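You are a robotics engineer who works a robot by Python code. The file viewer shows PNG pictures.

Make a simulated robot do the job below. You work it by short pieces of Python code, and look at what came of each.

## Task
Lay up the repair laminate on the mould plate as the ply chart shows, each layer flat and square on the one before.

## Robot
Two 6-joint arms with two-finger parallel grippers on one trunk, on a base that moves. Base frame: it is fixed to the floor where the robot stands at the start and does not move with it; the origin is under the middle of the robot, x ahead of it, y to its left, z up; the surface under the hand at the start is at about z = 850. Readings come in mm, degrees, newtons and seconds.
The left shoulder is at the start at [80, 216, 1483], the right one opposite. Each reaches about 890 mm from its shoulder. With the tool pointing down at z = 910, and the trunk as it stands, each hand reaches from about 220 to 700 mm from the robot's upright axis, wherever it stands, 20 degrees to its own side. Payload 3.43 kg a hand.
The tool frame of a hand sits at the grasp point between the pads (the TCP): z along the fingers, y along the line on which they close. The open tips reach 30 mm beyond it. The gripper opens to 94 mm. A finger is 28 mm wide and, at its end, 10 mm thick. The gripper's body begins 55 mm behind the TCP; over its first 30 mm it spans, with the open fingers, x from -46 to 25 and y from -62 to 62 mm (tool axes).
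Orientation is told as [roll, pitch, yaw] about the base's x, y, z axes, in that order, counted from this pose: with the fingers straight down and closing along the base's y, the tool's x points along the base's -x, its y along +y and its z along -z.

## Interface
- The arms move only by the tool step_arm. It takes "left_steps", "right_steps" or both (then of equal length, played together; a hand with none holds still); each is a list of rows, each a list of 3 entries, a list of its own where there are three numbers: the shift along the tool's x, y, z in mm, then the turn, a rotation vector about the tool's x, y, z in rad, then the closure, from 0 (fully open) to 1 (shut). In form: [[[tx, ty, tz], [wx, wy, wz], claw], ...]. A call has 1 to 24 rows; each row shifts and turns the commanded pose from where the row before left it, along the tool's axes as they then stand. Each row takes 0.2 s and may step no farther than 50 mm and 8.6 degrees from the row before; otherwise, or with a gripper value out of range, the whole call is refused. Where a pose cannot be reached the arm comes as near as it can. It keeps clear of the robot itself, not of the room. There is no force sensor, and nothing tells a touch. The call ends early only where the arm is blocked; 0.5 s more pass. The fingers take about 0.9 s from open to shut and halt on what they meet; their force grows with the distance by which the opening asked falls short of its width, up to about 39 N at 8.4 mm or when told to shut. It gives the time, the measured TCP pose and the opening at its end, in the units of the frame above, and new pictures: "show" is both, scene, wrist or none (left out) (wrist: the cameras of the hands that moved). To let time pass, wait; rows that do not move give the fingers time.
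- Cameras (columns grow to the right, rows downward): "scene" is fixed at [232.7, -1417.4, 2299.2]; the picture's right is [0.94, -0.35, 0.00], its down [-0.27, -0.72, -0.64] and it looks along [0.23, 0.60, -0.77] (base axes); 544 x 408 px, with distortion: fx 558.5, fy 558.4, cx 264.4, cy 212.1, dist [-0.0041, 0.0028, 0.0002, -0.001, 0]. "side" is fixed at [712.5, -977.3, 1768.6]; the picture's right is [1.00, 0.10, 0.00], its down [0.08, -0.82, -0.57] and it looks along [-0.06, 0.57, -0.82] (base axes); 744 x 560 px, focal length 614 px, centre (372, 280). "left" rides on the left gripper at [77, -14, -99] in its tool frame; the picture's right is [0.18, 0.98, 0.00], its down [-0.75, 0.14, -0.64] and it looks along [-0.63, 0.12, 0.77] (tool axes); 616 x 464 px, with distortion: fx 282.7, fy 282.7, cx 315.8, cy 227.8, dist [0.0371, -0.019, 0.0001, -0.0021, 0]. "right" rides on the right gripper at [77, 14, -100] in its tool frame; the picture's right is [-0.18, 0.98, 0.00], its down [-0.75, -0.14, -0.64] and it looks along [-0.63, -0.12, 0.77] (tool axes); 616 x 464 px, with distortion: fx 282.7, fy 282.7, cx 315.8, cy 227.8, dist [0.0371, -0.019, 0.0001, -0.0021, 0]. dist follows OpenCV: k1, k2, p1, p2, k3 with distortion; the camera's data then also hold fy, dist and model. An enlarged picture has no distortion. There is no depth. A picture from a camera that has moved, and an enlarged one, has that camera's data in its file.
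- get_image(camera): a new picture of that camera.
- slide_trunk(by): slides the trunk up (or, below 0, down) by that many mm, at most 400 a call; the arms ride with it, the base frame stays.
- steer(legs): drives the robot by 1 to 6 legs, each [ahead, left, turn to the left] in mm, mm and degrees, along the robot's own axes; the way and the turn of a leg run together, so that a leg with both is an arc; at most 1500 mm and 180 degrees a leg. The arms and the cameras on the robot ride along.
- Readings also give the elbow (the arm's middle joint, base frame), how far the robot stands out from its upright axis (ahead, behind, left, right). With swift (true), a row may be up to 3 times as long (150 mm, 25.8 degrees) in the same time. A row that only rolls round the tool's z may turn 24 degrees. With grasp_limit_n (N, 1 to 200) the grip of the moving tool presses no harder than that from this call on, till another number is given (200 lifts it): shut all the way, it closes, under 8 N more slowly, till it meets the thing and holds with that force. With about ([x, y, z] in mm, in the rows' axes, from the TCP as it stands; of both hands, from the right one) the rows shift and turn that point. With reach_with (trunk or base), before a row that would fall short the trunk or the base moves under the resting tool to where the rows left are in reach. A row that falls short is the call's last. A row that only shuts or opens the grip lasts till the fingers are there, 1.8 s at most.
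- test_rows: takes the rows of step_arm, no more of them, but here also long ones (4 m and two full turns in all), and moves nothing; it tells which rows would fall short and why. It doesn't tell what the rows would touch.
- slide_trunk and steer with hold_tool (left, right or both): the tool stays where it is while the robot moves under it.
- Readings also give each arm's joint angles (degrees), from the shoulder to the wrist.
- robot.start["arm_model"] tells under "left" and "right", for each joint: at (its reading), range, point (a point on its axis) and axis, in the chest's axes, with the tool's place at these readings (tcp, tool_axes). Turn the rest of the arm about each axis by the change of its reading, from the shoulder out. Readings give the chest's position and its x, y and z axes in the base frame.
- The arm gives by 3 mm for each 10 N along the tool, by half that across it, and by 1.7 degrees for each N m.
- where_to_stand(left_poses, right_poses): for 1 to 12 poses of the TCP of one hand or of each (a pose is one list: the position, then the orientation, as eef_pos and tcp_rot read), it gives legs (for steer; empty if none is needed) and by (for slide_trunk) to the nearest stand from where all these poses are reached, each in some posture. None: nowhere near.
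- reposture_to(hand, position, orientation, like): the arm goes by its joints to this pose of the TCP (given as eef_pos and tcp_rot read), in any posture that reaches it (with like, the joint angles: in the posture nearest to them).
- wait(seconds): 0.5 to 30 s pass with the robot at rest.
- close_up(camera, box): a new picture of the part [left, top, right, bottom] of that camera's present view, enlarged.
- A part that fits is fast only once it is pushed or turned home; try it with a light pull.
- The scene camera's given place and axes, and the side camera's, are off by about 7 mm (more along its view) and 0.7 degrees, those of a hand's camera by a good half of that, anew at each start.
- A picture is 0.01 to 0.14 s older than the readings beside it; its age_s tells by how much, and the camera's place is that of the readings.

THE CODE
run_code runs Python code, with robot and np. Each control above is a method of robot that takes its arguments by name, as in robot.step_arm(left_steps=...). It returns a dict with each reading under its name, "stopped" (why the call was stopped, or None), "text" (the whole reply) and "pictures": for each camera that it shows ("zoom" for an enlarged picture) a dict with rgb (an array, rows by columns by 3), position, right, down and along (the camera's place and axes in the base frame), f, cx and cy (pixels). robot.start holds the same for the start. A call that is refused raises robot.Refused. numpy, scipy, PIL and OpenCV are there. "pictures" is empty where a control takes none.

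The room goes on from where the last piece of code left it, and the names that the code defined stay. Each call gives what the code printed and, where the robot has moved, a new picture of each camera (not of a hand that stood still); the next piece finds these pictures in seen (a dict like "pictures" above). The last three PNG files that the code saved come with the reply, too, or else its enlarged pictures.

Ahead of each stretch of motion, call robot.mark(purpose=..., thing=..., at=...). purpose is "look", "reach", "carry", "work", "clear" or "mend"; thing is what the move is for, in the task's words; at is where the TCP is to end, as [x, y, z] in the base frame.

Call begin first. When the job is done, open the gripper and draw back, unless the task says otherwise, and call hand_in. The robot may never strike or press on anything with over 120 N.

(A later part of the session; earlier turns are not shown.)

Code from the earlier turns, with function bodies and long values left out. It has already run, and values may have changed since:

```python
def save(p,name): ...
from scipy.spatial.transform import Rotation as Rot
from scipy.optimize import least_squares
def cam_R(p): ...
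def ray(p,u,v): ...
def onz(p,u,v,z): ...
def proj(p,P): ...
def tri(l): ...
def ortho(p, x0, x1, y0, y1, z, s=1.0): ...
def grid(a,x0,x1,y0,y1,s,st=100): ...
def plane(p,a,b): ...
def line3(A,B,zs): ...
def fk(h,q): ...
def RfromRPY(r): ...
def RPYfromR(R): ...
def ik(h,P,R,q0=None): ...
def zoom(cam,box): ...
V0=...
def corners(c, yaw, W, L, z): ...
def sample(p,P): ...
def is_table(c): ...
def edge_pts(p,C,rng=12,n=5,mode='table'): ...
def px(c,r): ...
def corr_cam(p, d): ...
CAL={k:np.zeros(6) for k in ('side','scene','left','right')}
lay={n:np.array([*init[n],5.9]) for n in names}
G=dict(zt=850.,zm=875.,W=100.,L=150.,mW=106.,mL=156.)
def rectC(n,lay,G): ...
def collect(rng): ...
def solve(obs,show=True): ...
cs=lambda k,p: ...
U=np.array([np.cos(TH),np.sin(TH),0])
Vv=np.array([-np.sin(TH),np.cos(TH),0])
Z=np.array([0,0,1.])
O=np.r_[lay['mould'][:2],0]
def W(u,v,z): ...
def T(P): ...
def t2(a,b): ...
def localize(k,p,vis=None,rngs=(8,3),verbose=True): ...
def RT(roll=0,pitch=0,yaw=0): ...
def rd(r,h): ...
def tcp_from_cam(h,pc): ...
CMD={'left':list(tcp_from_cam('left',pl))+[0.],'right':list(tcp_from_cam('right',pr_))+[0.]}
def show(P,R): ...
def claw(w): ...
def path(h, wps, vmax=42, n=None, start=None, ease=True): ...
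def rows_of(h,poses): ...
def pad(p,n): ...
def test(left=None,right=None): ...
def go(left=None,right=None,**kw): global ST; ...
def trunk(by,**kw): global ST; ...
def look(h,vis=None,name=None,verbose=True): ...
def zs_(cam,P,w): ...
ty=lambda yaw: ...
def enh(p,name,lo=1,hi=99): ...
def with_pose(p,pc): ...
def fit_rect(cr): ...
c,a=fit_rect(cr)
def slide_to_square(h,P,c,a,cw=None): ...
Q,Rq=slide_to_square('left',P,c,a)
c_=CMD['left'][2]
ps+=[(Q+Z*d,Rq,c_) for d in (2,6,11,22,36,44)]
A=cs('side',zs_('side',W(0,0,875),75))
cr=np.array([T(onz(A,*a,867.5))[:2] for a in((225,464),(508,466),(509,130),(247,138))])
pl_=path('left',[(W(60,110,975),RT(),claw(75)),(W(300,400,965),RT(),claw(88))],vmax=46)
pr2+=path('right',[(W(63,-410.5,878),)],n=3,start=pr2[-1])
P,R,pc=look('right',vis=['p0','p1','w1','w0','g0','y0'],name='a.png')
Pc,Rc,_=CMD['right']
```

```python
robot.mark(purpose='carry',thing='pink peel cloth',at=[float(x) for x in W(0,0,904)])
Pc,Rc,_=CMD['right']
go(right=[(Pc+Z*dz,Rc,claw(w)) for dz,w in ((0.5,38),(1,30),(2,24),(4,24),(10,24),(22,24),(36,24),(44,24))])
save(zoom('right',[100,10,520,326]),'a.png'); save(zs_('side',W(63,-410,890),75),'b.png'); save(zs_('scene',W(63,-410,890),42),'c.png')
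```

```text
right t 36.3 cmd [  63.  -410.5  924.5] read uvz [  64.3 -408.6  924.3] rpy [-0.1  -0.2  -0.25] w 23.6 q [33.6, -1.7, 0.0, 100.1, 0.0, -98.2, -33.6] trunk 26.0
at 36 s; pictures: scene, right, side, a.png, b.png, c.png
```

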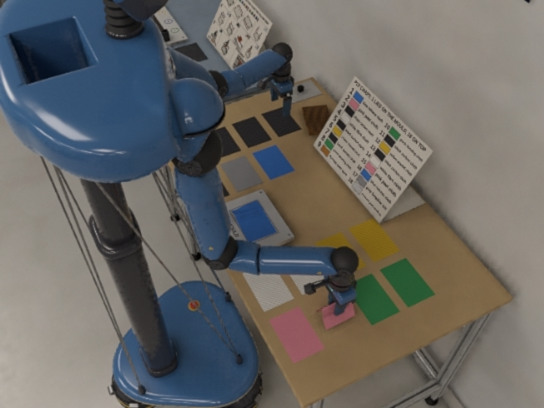

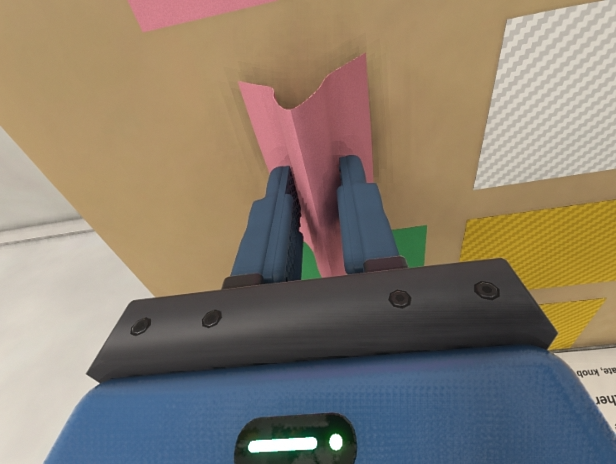

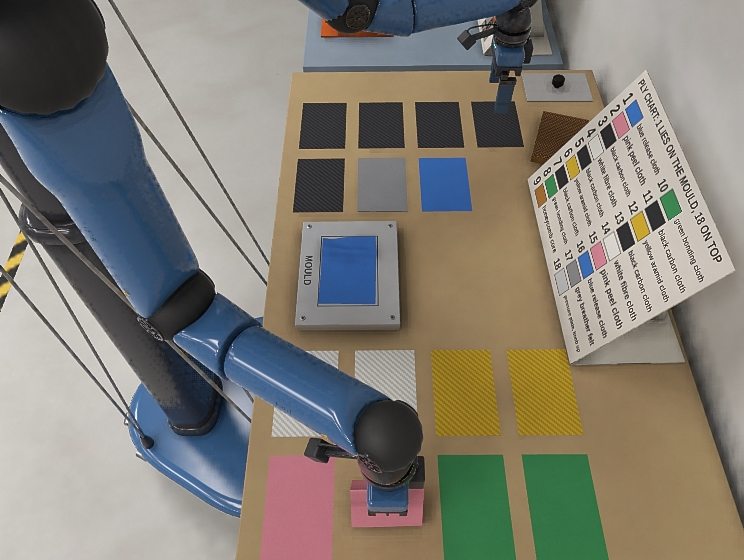

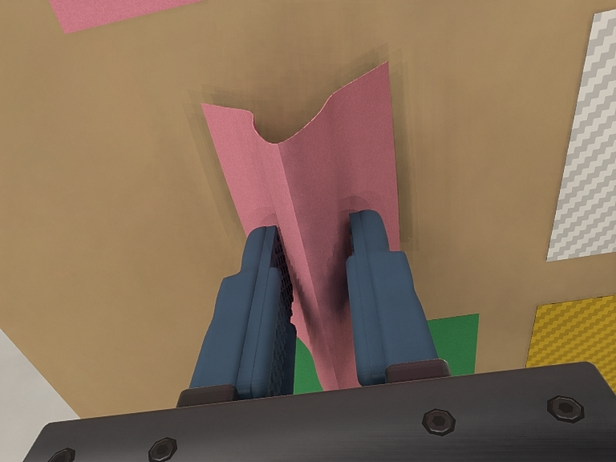

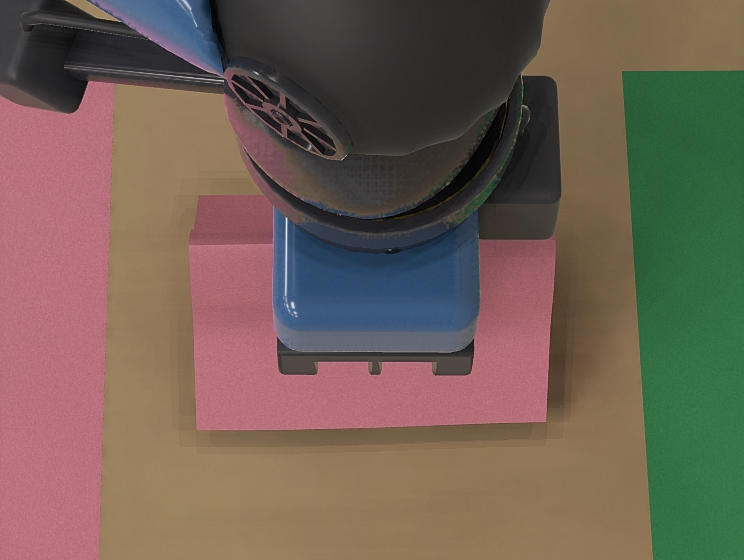

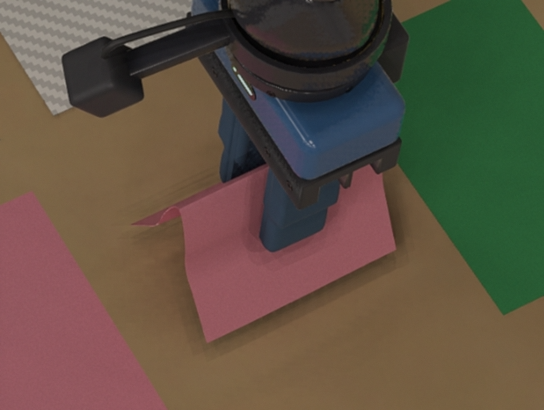

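```python
P,R,pc=look('right',vis=['p0','w1','w0','g0','y0'])
H=with_pose(zoom('right',[100,10,520,326]),pc); A=cs('side',zs_('side',W(63,-410,890),75)); B=cs('scene',zs_('scene',W(63,-410,890),42))
print('near right',(T(tri([(H,202,103),(A,197,430),(B,207,342)]))-T(P)).round(1))
print('near left',(T(tri([(H,387,62),(A,198,196),(B,130,225)]))-T(P)).round(1))
print('far right',(T(tri([(A,546,421),(B,395,249)]))-T(P)).round(1))
print('apex',(T(tri([(H,276,144),(B,180,207)]))-T(P)).round(1))
save(zoom('right',[230,50,400,280]),'a.png')
```

```text
right 21 shift [-1.9 -3.4  2.1] rot [-0.13 -0.06  0.03]
right by camera uvz [  62.6 -409.6  925. ] rpy [-0.25 -0.14 -0.03] | minus cmd [-0.4  0.9  0.5]
near right [-50.1 -33.1 -64. ]
near left [-50.9  32.6 -63.9]
far right [ 49.3 -30.7 -66.2]
apex [-50.8  -0.4   3.4]
at 36 s; pictures: a.png
```

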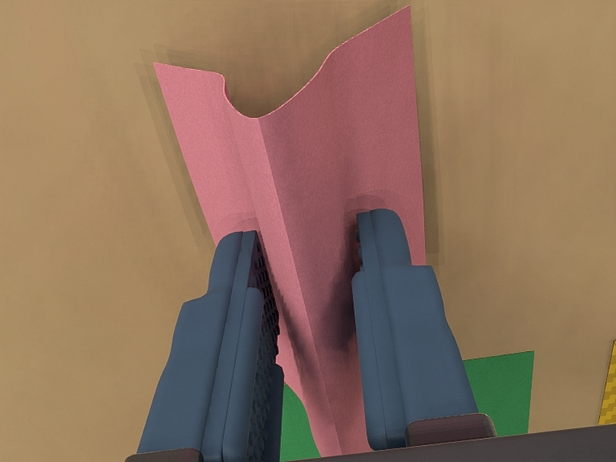

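```python
CMD['right'][0]=P.copy(); CMD['right'][1]=R.copy()
del lay['p1']
ps=path('right',[(W(50,-330,962),RT()),(W(8,-60,968),),(W(0,0,940),)],vmax=42)
test(right=ps); go(right=ps)
P,R,pc=look('right',vis=['mould','felt','k4','b0','w0','w1','y0'],name='a.png')
save(zs_('side',W(0,0,885),75),'b.png')
```

```text
every row is in reach
right t 39.3 cmd [  0.   0. 940.] read uvz [  3.7   3.2 938.8] rpy [ 0.2   0.1  -0.15] w 23.6 q [-43.8, -6.5, 0.0, 108.1, 0.2, -101.4, 43.8] trunk 26.0
right 49 shift [ 2.9 -1.1  1.3] rot [-0.06 -0.01  0.  ]
right by camera uvz [  4.9   1.3 940.8] rpy [ 0.23  0.03 -0.1 ] | minus cmd [4.9 1.3 0.8]
at 39 s; pictures: scene, right, side, a.png, b.png
```

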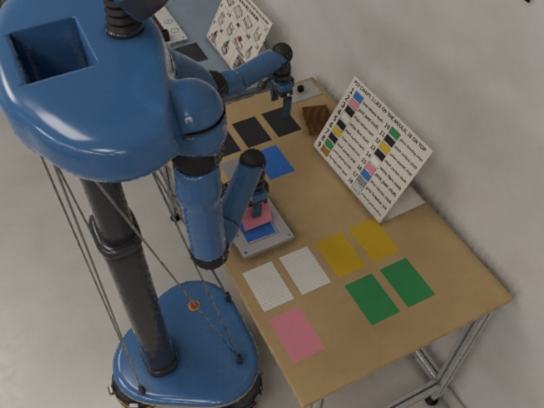

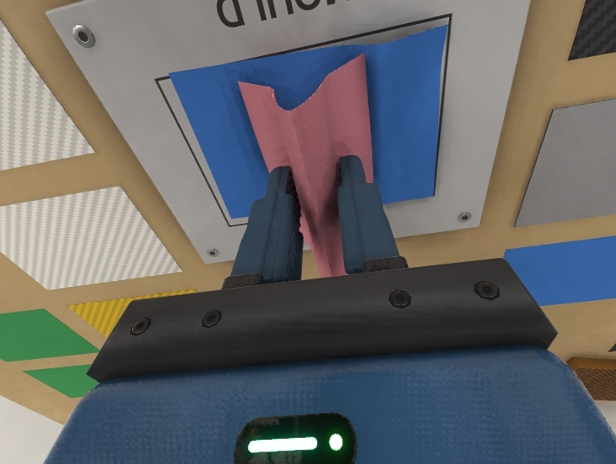

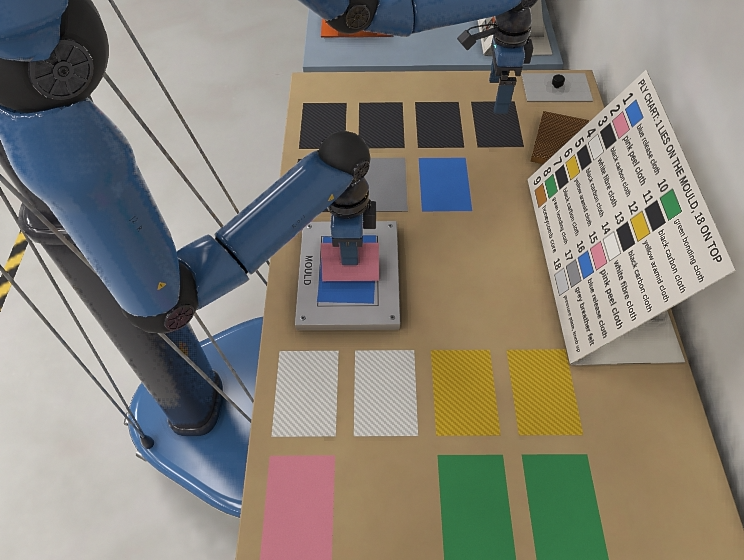

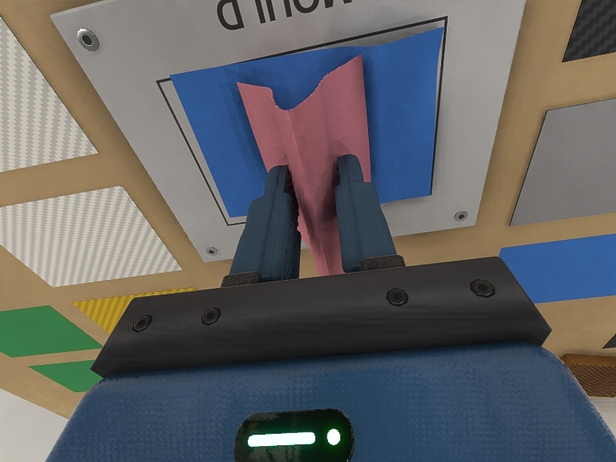

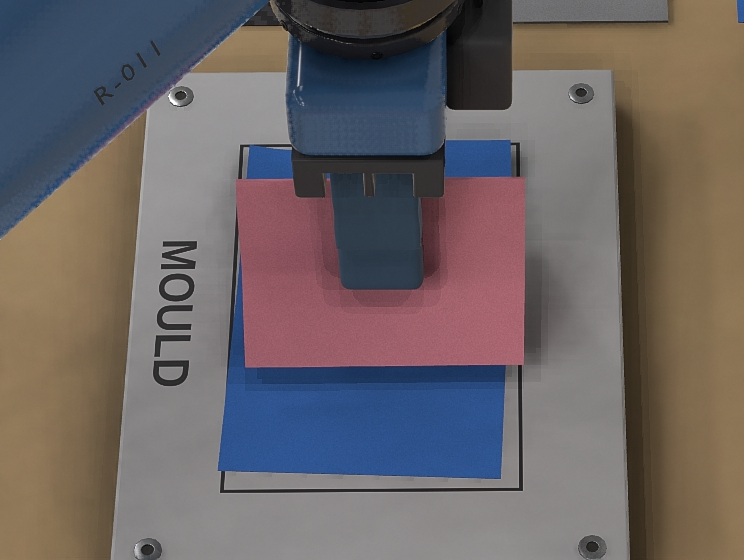

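```python
CMD['right'][0]=P.copy(); CMD['right'][1]=R.copy()
ZM={'left':899.75,'right':901.8}
z0=ZM['right']
go(right=[(W(0.3,0.3,z0+dz),RT(),claw(w)) for dz,w in ((35,24),(31,27),(26,36),(21,46),(17,54),(17,54))])
P,R,pc=look('right',vis=['mould','felt','k4','b0','w0','w1','y0'],name='a.png')
save(zs_('side',W(0,0,885),75),'b.png')
```

```text
right t 40.8 cmd [  0.3   0.3 918.8] read uvz [ -2.9   1.4 918.3] rpy [0.   0.2  0.15] w 53.9 q [-44.3, -7.3, 0.0, 104.9, 0.2, -97.8, 44.0] trunk 26.0
right 42 shift [ 1.7 -1.1  0.6] rot [ 0.01 -0.08 -0.01]
right by camera uvz [ -0.6   0.4 919. ] rpy [0.04 0.19 0.28] | minus cmd [-0.9  0.1  0.2]
at 41 s; pictures: scene, right, side, a.png, b.png
```

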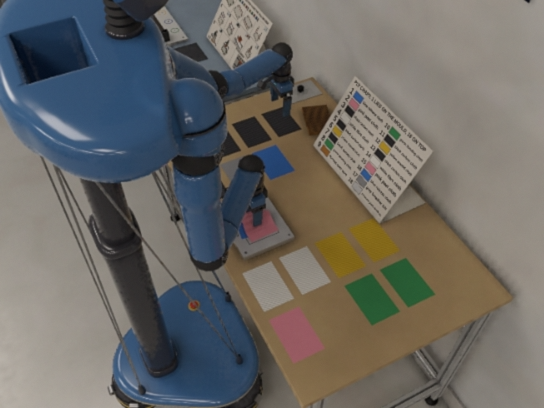

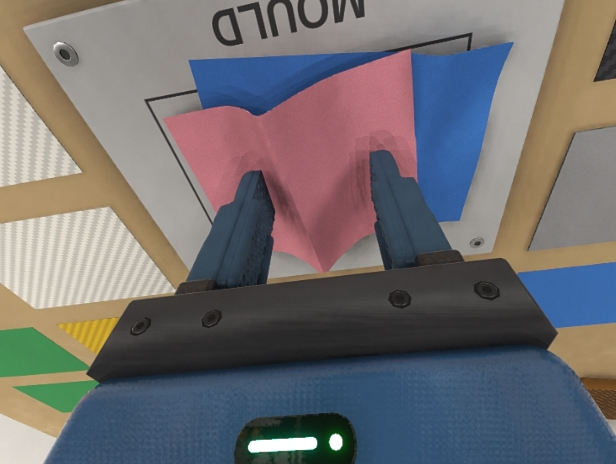

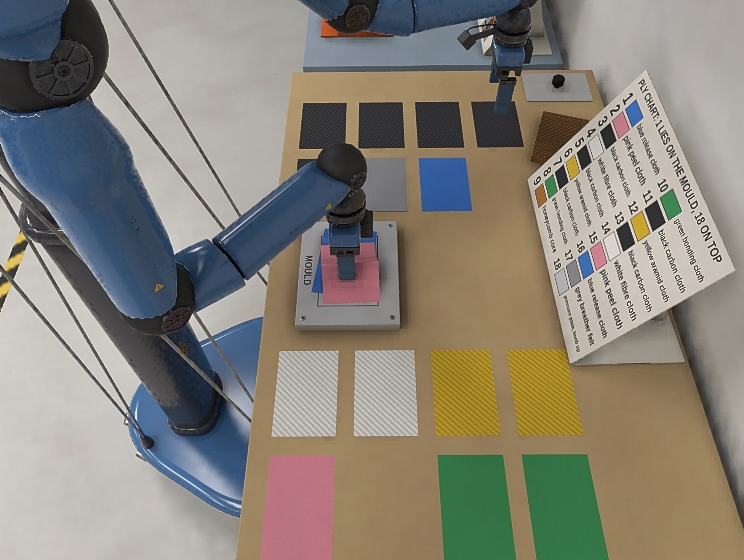

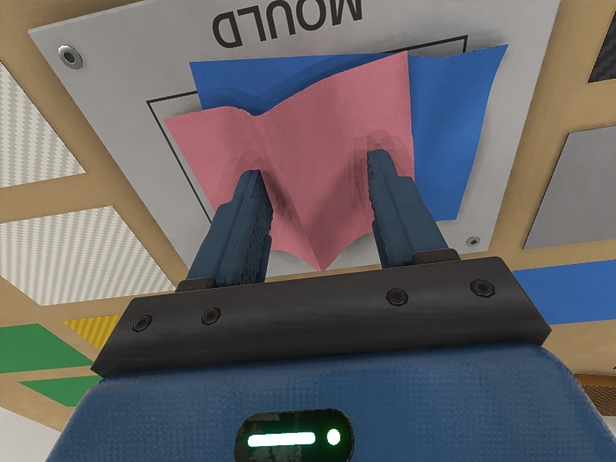

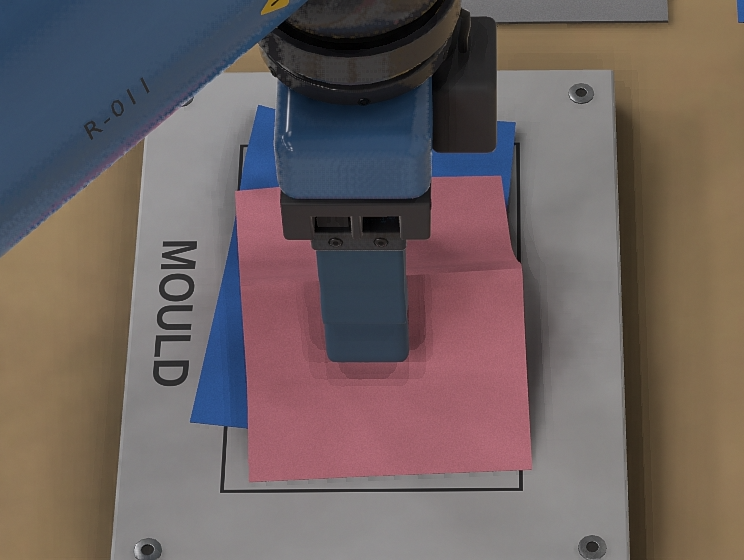

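```python
robot.mark(purpose='mend',thing='pink peel cloth',at=[float(x) for x in W(10,-190,960)])
z0=ZM['right']; Pc=CMD['right'][0]
ps=[(W(1.5,v,z0+dz),RT(0,0,2),claw(w)) for dz,w,v in ((14,48,-2),(13,38,-4),(15,28,-5),(18,24,-5),(24,24,-5),(38,24,-5))]
ps+=path('right',[(W(2,-20,962),RT()),(W(10,-190,965),)],start=ps[-1],vmax=40)
go(right=ps)
P,R,pc=look('right',vis=['mould','w0','w1','y0','p0'],name='a.png')
save(zs_('side',W(0,0,875),75),'b.png'); save(zs_('scene',W(0,0,875),42),'c.png')
```

```text
right t 44.1 cmd [  10. -190.  965.] read uvz [   7.7 -190.4  965. ] rpy [0.1  0.4  0.15] w 24.1 q [-6.2, -18.8, 0.0, 123.1, 0.2, -104.5, 5.9] trunk 26.0
right 32 shift [-0.1 -2.5  1. ] rot [-0.01  0.04  0.01]
right by camera uvz [   8.8 -191.   965.5] rpy [0.23 0.39 0.25] | minus cmd [-1.2 -1.   0.5]
at 44 s; pictures: scene, right, side, a.png, b.png, c.png
```

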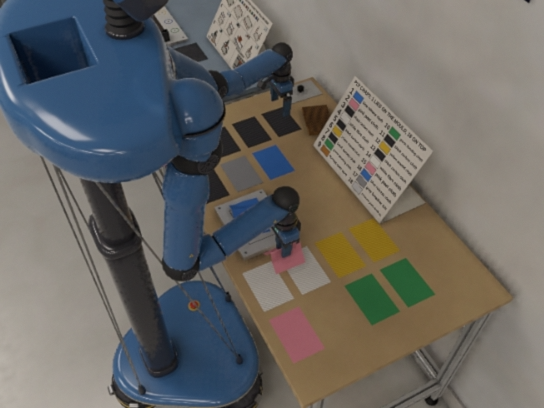

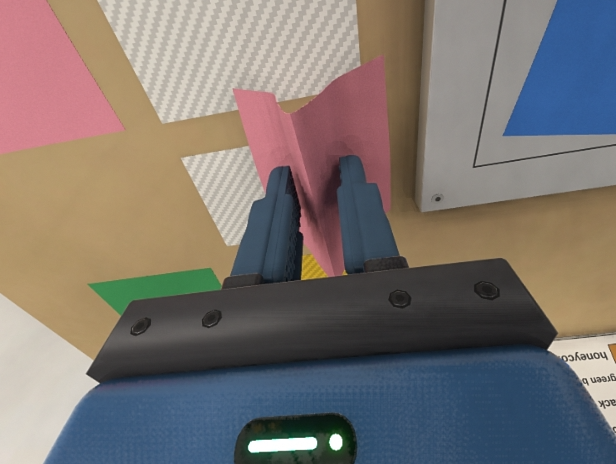

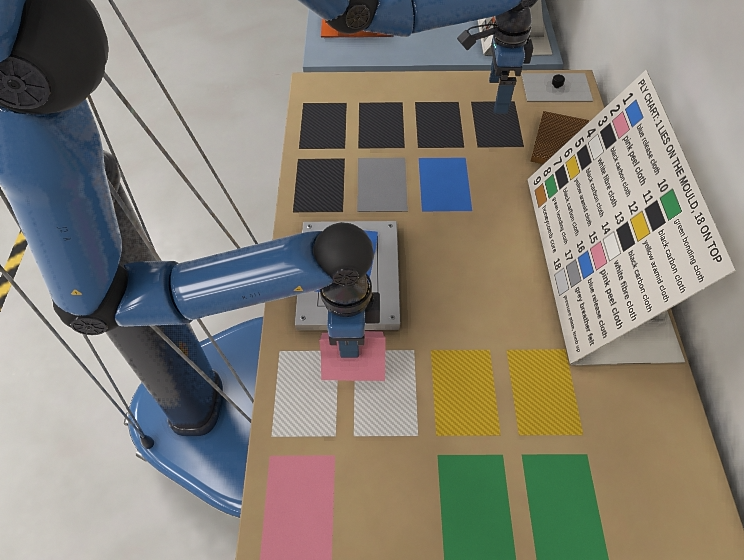

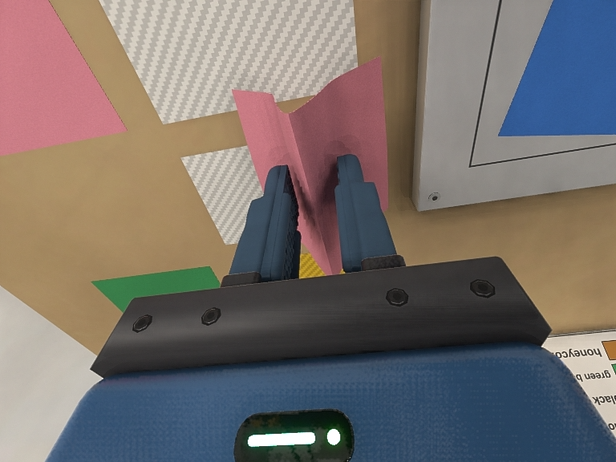

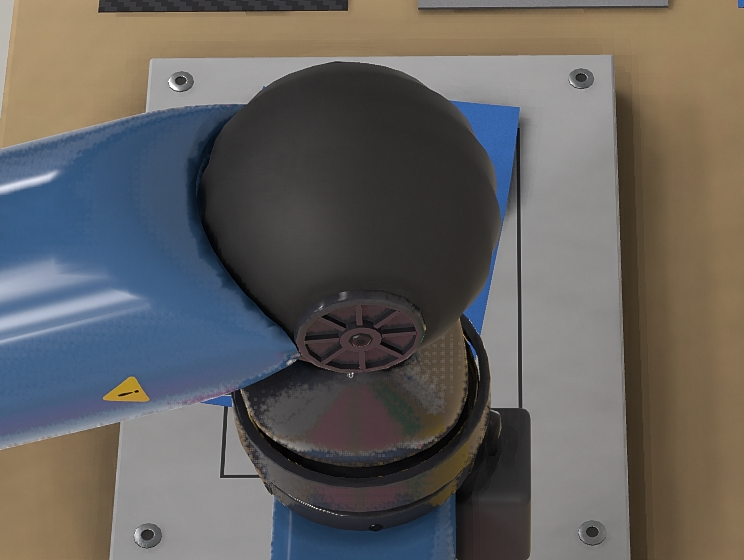

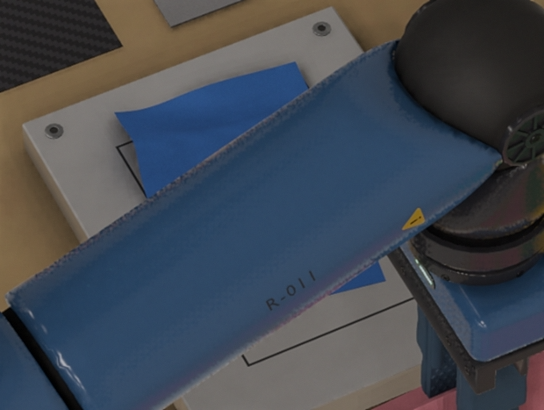

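```python
CMD['right'][0]=P.copy(); CMD['right'][1]=R.copy()
A=cs('side',zs_('side',W(0,0,875),75)); B=cs('scene',zs_('scene',W(0,0,875),42))
fl=T(onz(A,520,107,869))[:2]; fr=T(onz(pc,499,135,867.5))[:2]; nl=T(onz(B,116,113,871))[:2]
print(fl,fr,nl); d=(fl-fr)/np.linalg.norm(fl-fr); a=np.degrees(np.arctan2(-d[0],d[1])); c=fr+74*d-50*np.array([d[1],-d[0]]); print(c,a)
t=c+42*d
robot.mark(purpose='mend',thing='blue release cloth',at=[float(x) for x in W(0,42,900)])
ps=path('left',[(W(70,150,965),RT(0,0,-70),claw(62)),(W(*t,925),RT(0,0,-90+a),claw(62))],vmax=46)
test(left=ps); go(left=ps)
P,R,pc=look('left',vis=['mould','w0','w1','k4','felt'],name='a.png')
```

```text
[53.3876026  87.11106935] [ 30.06122878 -61.3681718 ] [-44.58363003  96.12552615]
[-7.84825839 19.49511272] -8.928301066857097
every row is in reach
left t 48.1 cmd [ -1.3  61.  925. ] read uvz [  0.6  58.6 925.9] rpy [ -0.3    0.3  -99.15] w 62.0 q [-34.8, -13.0, 0.0, 111.5, -0.1, -98.9, -64.3] trunk 26.0
few points 0
left by camera uvz [  0.2  61.  926.2] rpy [ -0.4    0.33 -99.26] | minus cmd [ 1.5 -0.   1.2]
at 48 s; pictures: scene, left, side, a.png
```

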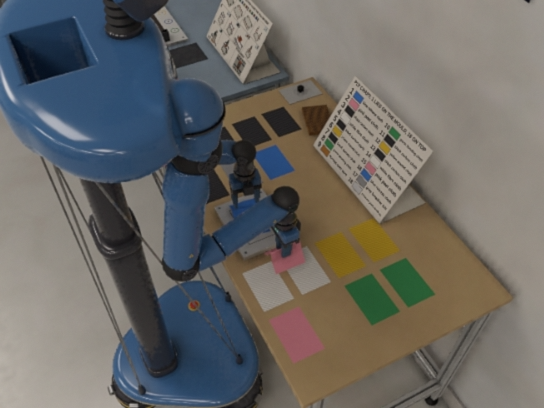

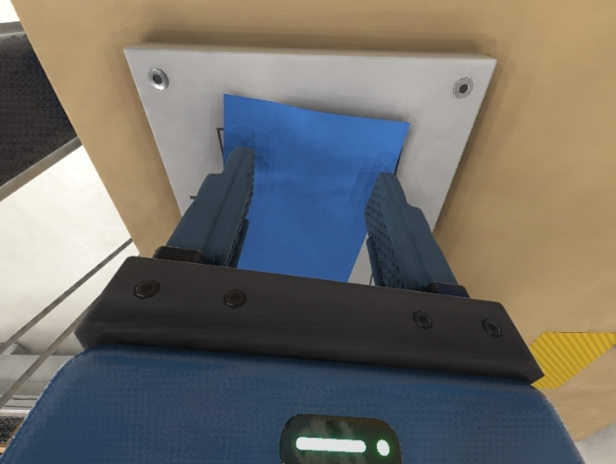

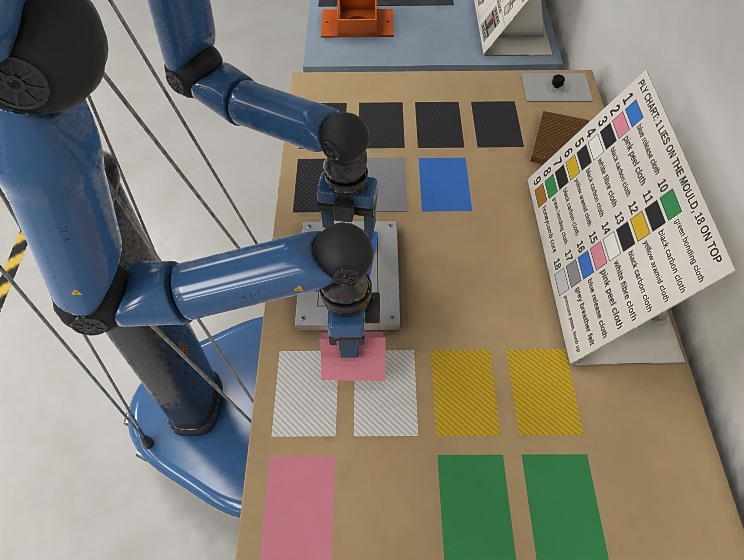

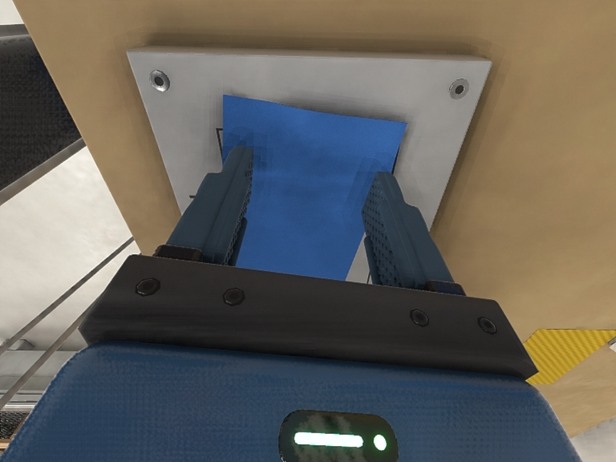

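```python
Ac=cs('side',V0['side'][2])
def find_bolt(p,P,rad=9):
    g=np.arange(-rad,rad+.01,.25); X,Y=np.meshgrid(g,g,indexing='ij')
    col,ok=sample(p,P+X[...,None]*U+Y[...,None]*Vv)
    if not ok.all(): return None
    I=col.mean(2); bg=np.median(I); cb=np.median(col.reshape(-1,3),0)
    if bg<100 or abs(cb[0]-cb[2])>22: return None
    if np.abs(col[...,0]-col[...,2]).max()>45: return None
    w=np.clip(0.5*bg-I,0,None)
    if (w>0).sum()<40 or (w>0).sum()>900: return None
    w=(w>0)*1.; cx,cy=(w*X).sum()/w.sum(),(w*Y).sum()/w.sum()
    if np.sqrt((w*((X-cx)**2+(Y-cy)**2)).sum()/w.sum())>3.6: return None
    return P+cx*U+cy*Vv
Az=cs('side',Zb:=V0['side'][2])
BOLT=[]
for su,sv in ((-1,-1),(1,-1),(1,1),(-1,1)):
    b=W(su*76,sv*101,868.2)
    for _ in range(2): b2=find_bolt(Az,b); b=b if b2 is None else b2
    print(T(b).round(2), b2 is not None); BOLT.append(b)
C=corners(O,5.85,176,226,867.3)
for e,uv,Q,t in edge_pts(Az,C,8,n=3,mode='any'): print(e,T(Q).round(1))
```

```text
[ -76.8  -102.51  868.2 ] True
[  76.98 -102.33  868.2 ] True
[ 77.01 101.73 868.2 ] True
[-76.58 101.54 868.2 ] True
0 [ -61.6 -115.8  867.3]
0 [  -0.  -115.6  867.3]
0 [  61.6 -115.4  867.3]
1 [ 89.8 -79.1 867.3]
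1 [ 89.7  -0.  867.3]
1 [ 89.6  79.1 867.3]
2 [ 61.6 114.2 867.3]
2 [  0.  114.1 867.3]
2 [-61.6 114.1 867.3]
3 [-89.9  79.1 867.3]
3 [-89.9  -0.  867.3]
3 [-90.  -79.1 867.3]
at 48 s; pictures: none, as the robot has not moved
```

```python
BOLT=[W(su*76.9,sv*102,867.7) for su,sv in ((-1,-1),(1,-1),(1,1),(-1,1))]
PLC=corners(O,5.85,179.8,229.8,866.6)
def localize(k,p,vis=None,rngs=(7,3),verbose=True):
    pc=corr_cam(p,CAL[k])
    for rng in rngs:
        ob=[]
        for n in (vis or lay):
            if n not in lay: continue
            C=rectC(n,lay,G)
            for e,uv,Q,t in edge_pts(pc,C,min(rng,4) if n=='mould' else rng,mode='line' if n=='mould' else 'table'):
                ob.append((cam_R(pc)@ray(pc,*uv)[1],C[e],C[(e+1)%4]))
        for e,uv,Q,t in edge_pts(pc,PLC,rng,n=7):
            A_,B_=PLC[e],PLC[(e+1)%4]; nn=np.cross(B_-A_,Z); nn*=np.sign(nn@(A_-PLC.mean(0)))
            if nn@(pc['position']-A_)<0: ob.append((cam_R(pc)@ray(pc,*uv)[1],A_,B_))
        nb=0
        for b in BOLT:
            q=find_bolt(pc,b)
            if q is not None:
                nb+=1; d=cam_R(pc)@(q-pc['position']); d/=np.linalg.norm(d); ob+=[(d,b,b+50*U),(d,b,b+50*Vv)]*2
        if len(ob)<6: 
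            print('few points',len(ob)); return pc
        D=np.array([o[0] for o in ob]);A=np.array([o[1] for o in ob]);B=np.array([o[2] for o in ob])
        base=corr_cam(p,CAL[k])
        def f(x):
            q=corr_cam(pc,x); d=D@cam_R(q); n=np.cross(d,B-A); n/=np.linalg.norm(n,axis=1)[:,None]
            r=np.einsum('ni,ni->n',n,A-q['position'])/.25
            return np.r_[np.sign(r)*np.sqrt(2*np.log1p(r*r/2)),(q['position']-base['position']-BIAS[k])/1.5,Rot.from_matrix(cam_R(q).T@cam_R(base)).as_rotvec()/.003]
        s=least_squares(f,np.zeros(6),x_scale=[1,1,1,.003,.003,.003]); pc=corr_cam(pc,s.x)
    if verbose:
        p0=corr_cam(p,CAL[k]); print(k,len(ob),'bolts',nb,'shift',(pc['position']-p0['position']).round(1),'rot',np.degrees(Rot.from_matrix(cam_R(pc).T@cam_R(p0)).as_rotvec()).round(2))
    return pc
BIAS={'left':np.array([-1.5,-1.3,-1.3]),'right':np.array([0.2,-2,1.3])}
P,R,pc=look('left',vis=['y0','w1','k4'])
B=cs('scene',zs_('scene',W(0,0,875),42)); A=cs('side',zs_('side',W(0,0,875),75))
print([T(onz(pc,*a,z)).round(1) for a,z in (((223,95),870),((406,123),869),((347,278),867.3))])
```

```text
left 14 bolts 2 shift [ 1.8  2.  -1.3] rot [ 0.08 -0.22  0.08]
left by camera uvz [  2.7  62.9 924.8] rpy [ -0.19   0.42 -99.18] | minus cmd [ 4.   1.9 -0.2]
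[array([-45.3,  96.7, 870. ]), array([ 53. ,  84.6, 869. ]), array([ 34.1, -48.3, 867.3])]
at 48 s; pictures: 146_zoom.png, 147_zoom.png, 148_zoom.png
```

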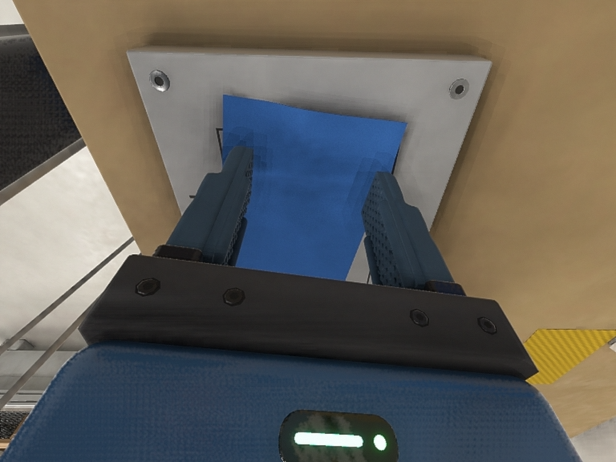

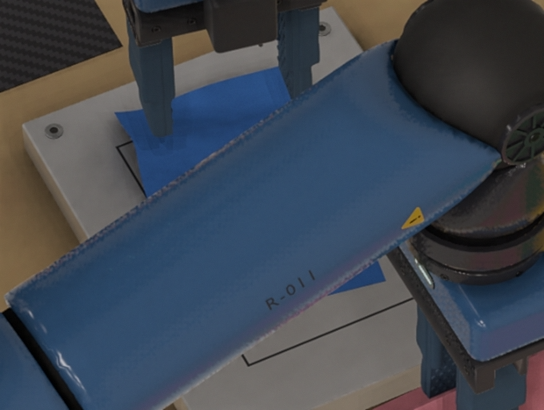

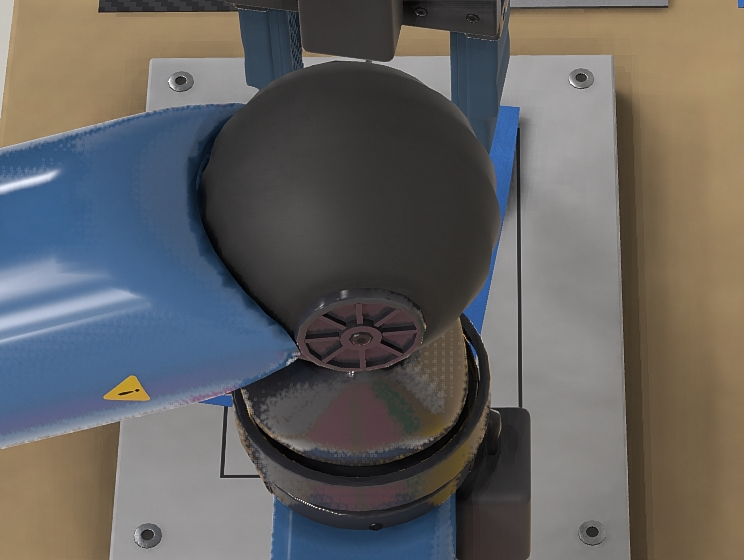

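```python
CMD['left'][0]=P.copy(); CMD['left'][1]=R.copy()
c=np.array([-7,18.]); a=-8.3; d=np.array([-np.sin(np.radians(a)),np.cos(np.radians(a))]); t=c+43*d; z0=ZM['left']
ps=[(W(*t,z0+dz),RT(0,0,-90+a),claw(74)) for dz in (16,7,1,-3,-3.5)]
ps+=path('left',[(W(0,43,z0-3),RT(0,0,-90))],n=5,start=ps[-1])
go(left=ps)
P,R,pc=look('left',vis=['y0','w1','k4','mould'],name='a.png')
save(zs_('scene',W(0,0,875),42),'b.png')
```

```text
left t 50.3 cmd [  0.   43.  896.8] read uvz [ -1.7  41.9 901.8] rpy [  0.    -0.2  -90.05] w 74.2 q [-37.9, -11.8, 0.0, 105.9, 0.3, -93.9, -52.0] trunk 26.0
left 11 bolts 1 shift [ 1.6  1.1 -0. ] rot [-0.01 -0.19  0.12]
left by camera uvz [ -0.2  44.4 899.8] rpy [  0.22  -0.34 -89.9 ] | minus cmd [-0.2  1.4  3. ]
at 50 s; pictures: scene, left, side, a.png, b.png
```

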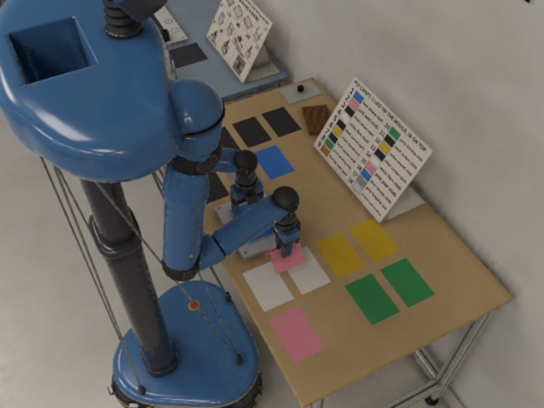

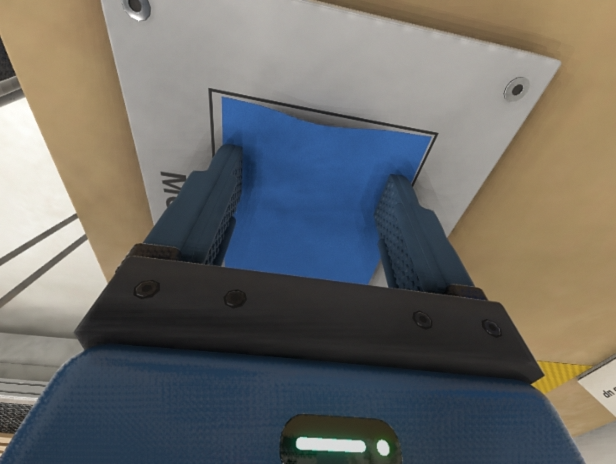

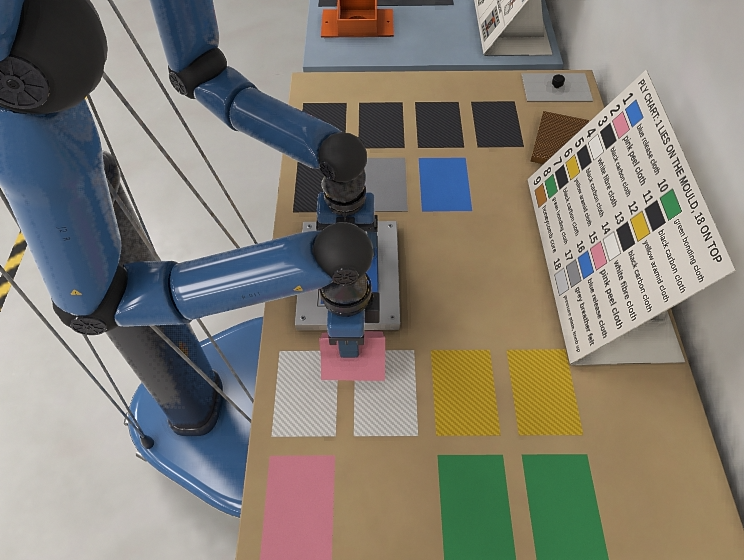

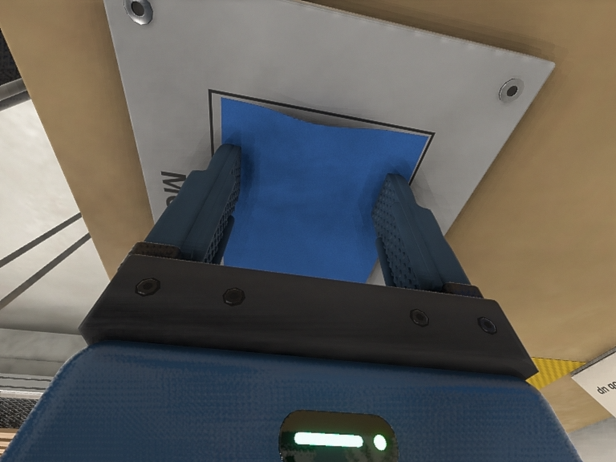

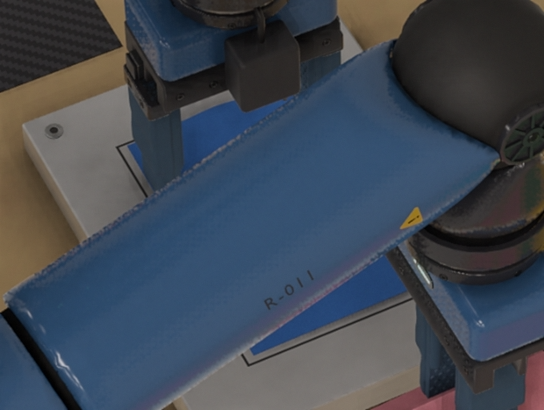

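```python
PL,RL=P,R
print('blue left corners',[T(onz(pc,*a,867.5)).round(1) for a in((221,98),(428,137))])
P,R,pc=look('right',vis=['mould','w0','w1','y0','p0'],name='a.png')
A=cs('side',zs_('side',W(10,-190,920),60)); B=cs('scene',zs_('scene',W(10,-190,920),36)); save(A,'b.png'); save(B,'c.png')
```

```text
blue left corners [array([-48. ,  75.3, 867.5]), array([ 50.2,  75.7, 867.5])]
right 38 bolts 1 shift [-0.  -2.5  0.9] rot [-0.03  0.05  0.  ]
right by camera uvz [   8.5 -190.6  965.1] rpy [0.13 0.34 0.23] | minus cmd [-0.3  0.4 -0.4]
at 50 s; pictures: a.png, b.png, c.png
```

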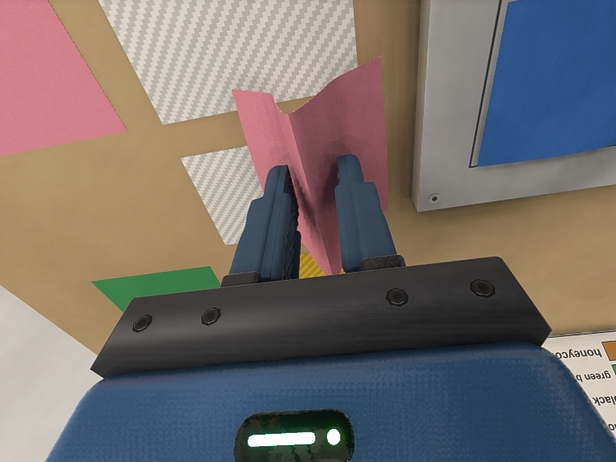

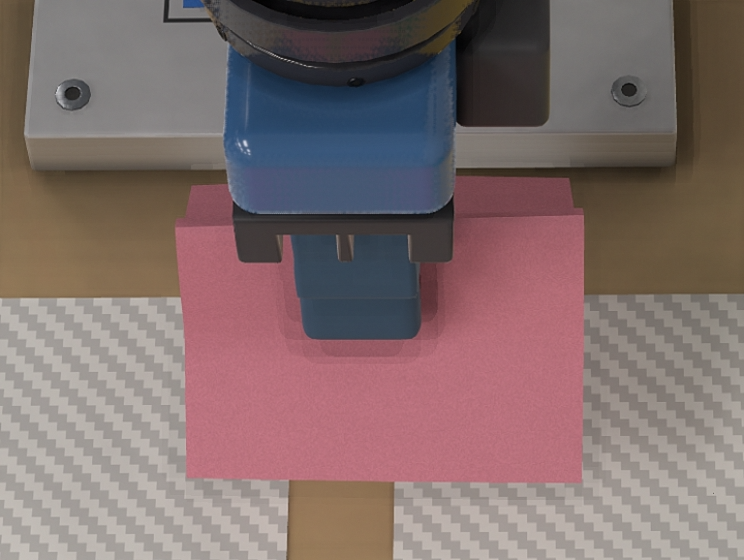

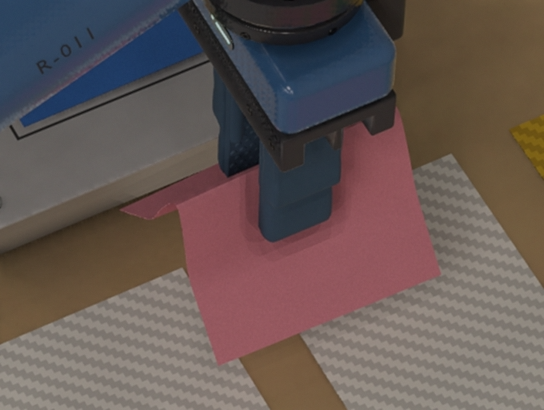

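```python
pk={'nr':T(tri([(pc,233,89),(A,187,478),(B,217,363)]))-T(P),'nl':T(tri([(pc,381,58),(A,191,185),(B,120,210)]))-T(P),'fr':T(tri([(A,582,482),(B,440,273)]))-T(P),'fl':T(tri([(A,570,178),(pc,388,205)]))-T(P)}
print({k:v.round(1) for k,v in pk.items()})
CMD['right'][0]=P.copy(); CMD['right'][1]=R.copy()
CMD['left'][0]=CMD['left'][0]+(PL-CMD['left'][0])*np.array([1,1,0])
robot.mark(purpose='carry',thing='pink peel cloth',at=[float(x) for x in W(0,0,903)])
Q0,R_,c_=CMD['left']
pl_=[(Q0+Z*d,R_,c_) for d in (4,12,30)]; pl_+=path('left',[(W(60,130,975),RT(0,0,-90),claw(80)),(W(305,405,955),RT(0,0,-90),claw(84))],vmax=46,start=pl_[-1])
uo=np.mean([v[0] for v in pk.values()]); vl=(pk['nl'][1]+pk['fl'][1])/2
pr2=[tuple(CMD['right'])]*5+path('right',[(W(3,-40,965),RT()),(W(-uo,73-vl,945),)],vmax=36)
test(pl_,pr2); go(pl_,pr2)
P,R,pc=look('right',vis=['mould','felt','k4','b0','w0','w1','y0'],name='a.png')
save(zs_('side',W(0,0,885),75),'b.png')
```

```text
{'nr': array([-46.3, -39.1, -72.5]), 'nl': array([-48.2,  42.4, -67.9]), 'fr': array([ 53.4, -41.5, -72.1]), 'fl': array([ 51.2,  46.5, -73.7])}
every row is in reach
left t 54.2 cmd [305. 405. 955.] read uvz [306.  400.8 954.3] rpy [ -0.2   -0.8  -90.15] w 84.0 q [19.7, 36.6, 0.0, 50.4, 0.7, -87.4, -109.8] trunk 26.0
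right t 54.2 cmd [ -2.5  28.5 945. ] read uvz [ -2.8  28.8 942.6] rpy [-0.2  -0.1  -0.15] w 24.1 q [-47.9, -3.8, 0.0, 105.9, -0.2, -102.1, 47.9] trunk 26.0
right 84 bolts 3 shift [ 2.5 -2.1  2. ] rot [ 0.09 -0.03 -0.03]
right by camera uvz [  0.6  28.1 943.9] rpy [-0.12 -0.1  -0.11] | minus cmd [ 3.1 -0.5 -1.1]
at 54 s; pictures: scene, right, left, side, a.png, b.png
```

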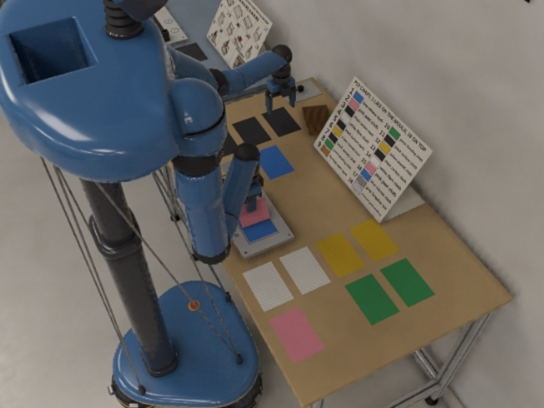

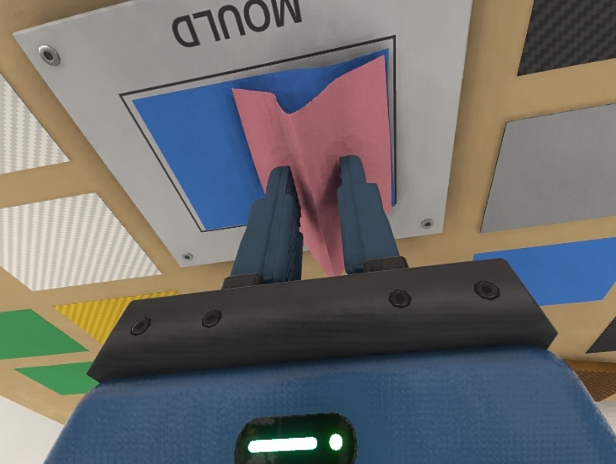

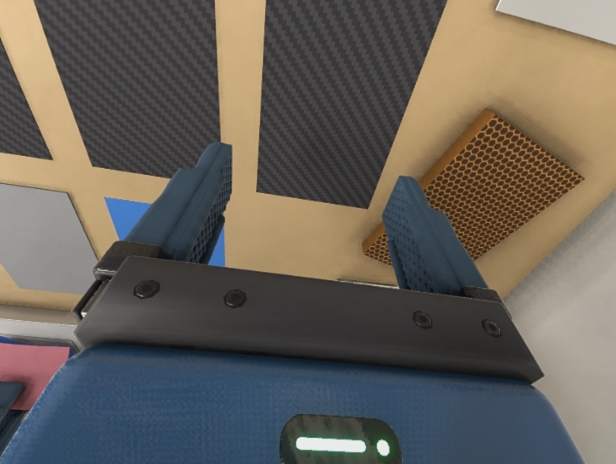

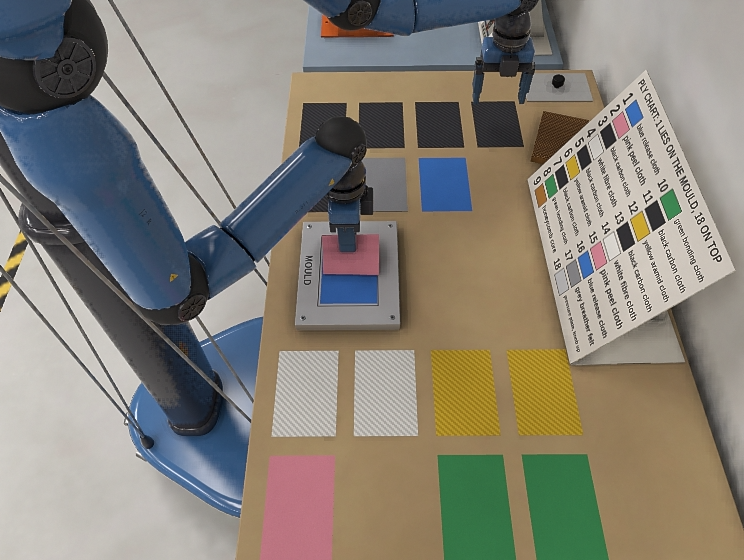

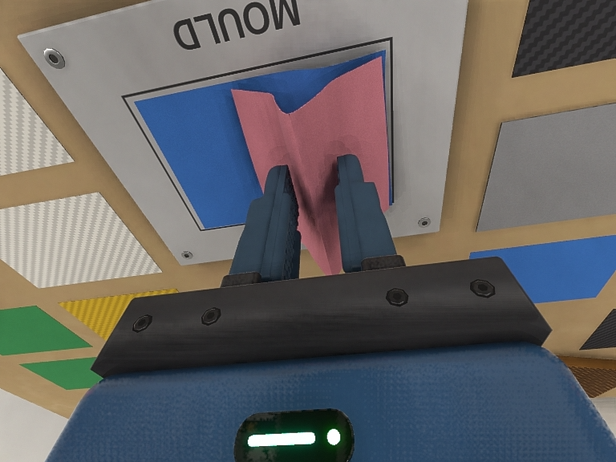

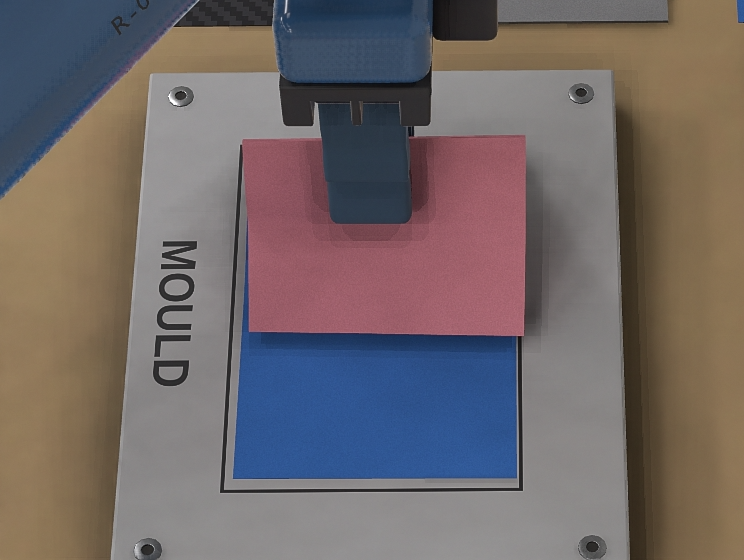

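```python
CMD['right'][0]=P.copy(); CMD['right'][1]=R.copy(); z0=ZM['right']
go(right=[(W(-1.5,v,z0+dz),RT(0,0,-0.9),claw(w)) for dz,w,v in ((40,24,29.5),(37,29,28.5),(33,33,23),(28,37,17),(23,41,11.5),(18,44,7),(12,47,3),(7,49,0.5),(7,49,0.5))])
P,R,pc=look('right',vis=['mould','felt','k4','b0','w0','w1','y0'],name='a.png')
save(zs_('side',W(0,0,875),75),'b.png')
```

```text
right t 56.6 cmd [ -1.5   0.5 908.8] read uvz [ -5.6   1.4 910.2] rpy [ 0.2  -0.   -0.85] w 51.8 q [-44.9, -7.6, 0.0, 103.8, 0.1, -96.0, 45.5] trunk 26.0
right 56 bolts 2 shift [ 1.9 -1.7  1.9] rot [ 0.07 -0.01  0.08]
right by camera uvz [ -3.3   1.2 910.8] rpy [ 0.18 -0.01 -0.74] | minus cmd [-1.8  0.7  2. ]
at 57 s; pictures: scene, right, side, a.png, b.png
```

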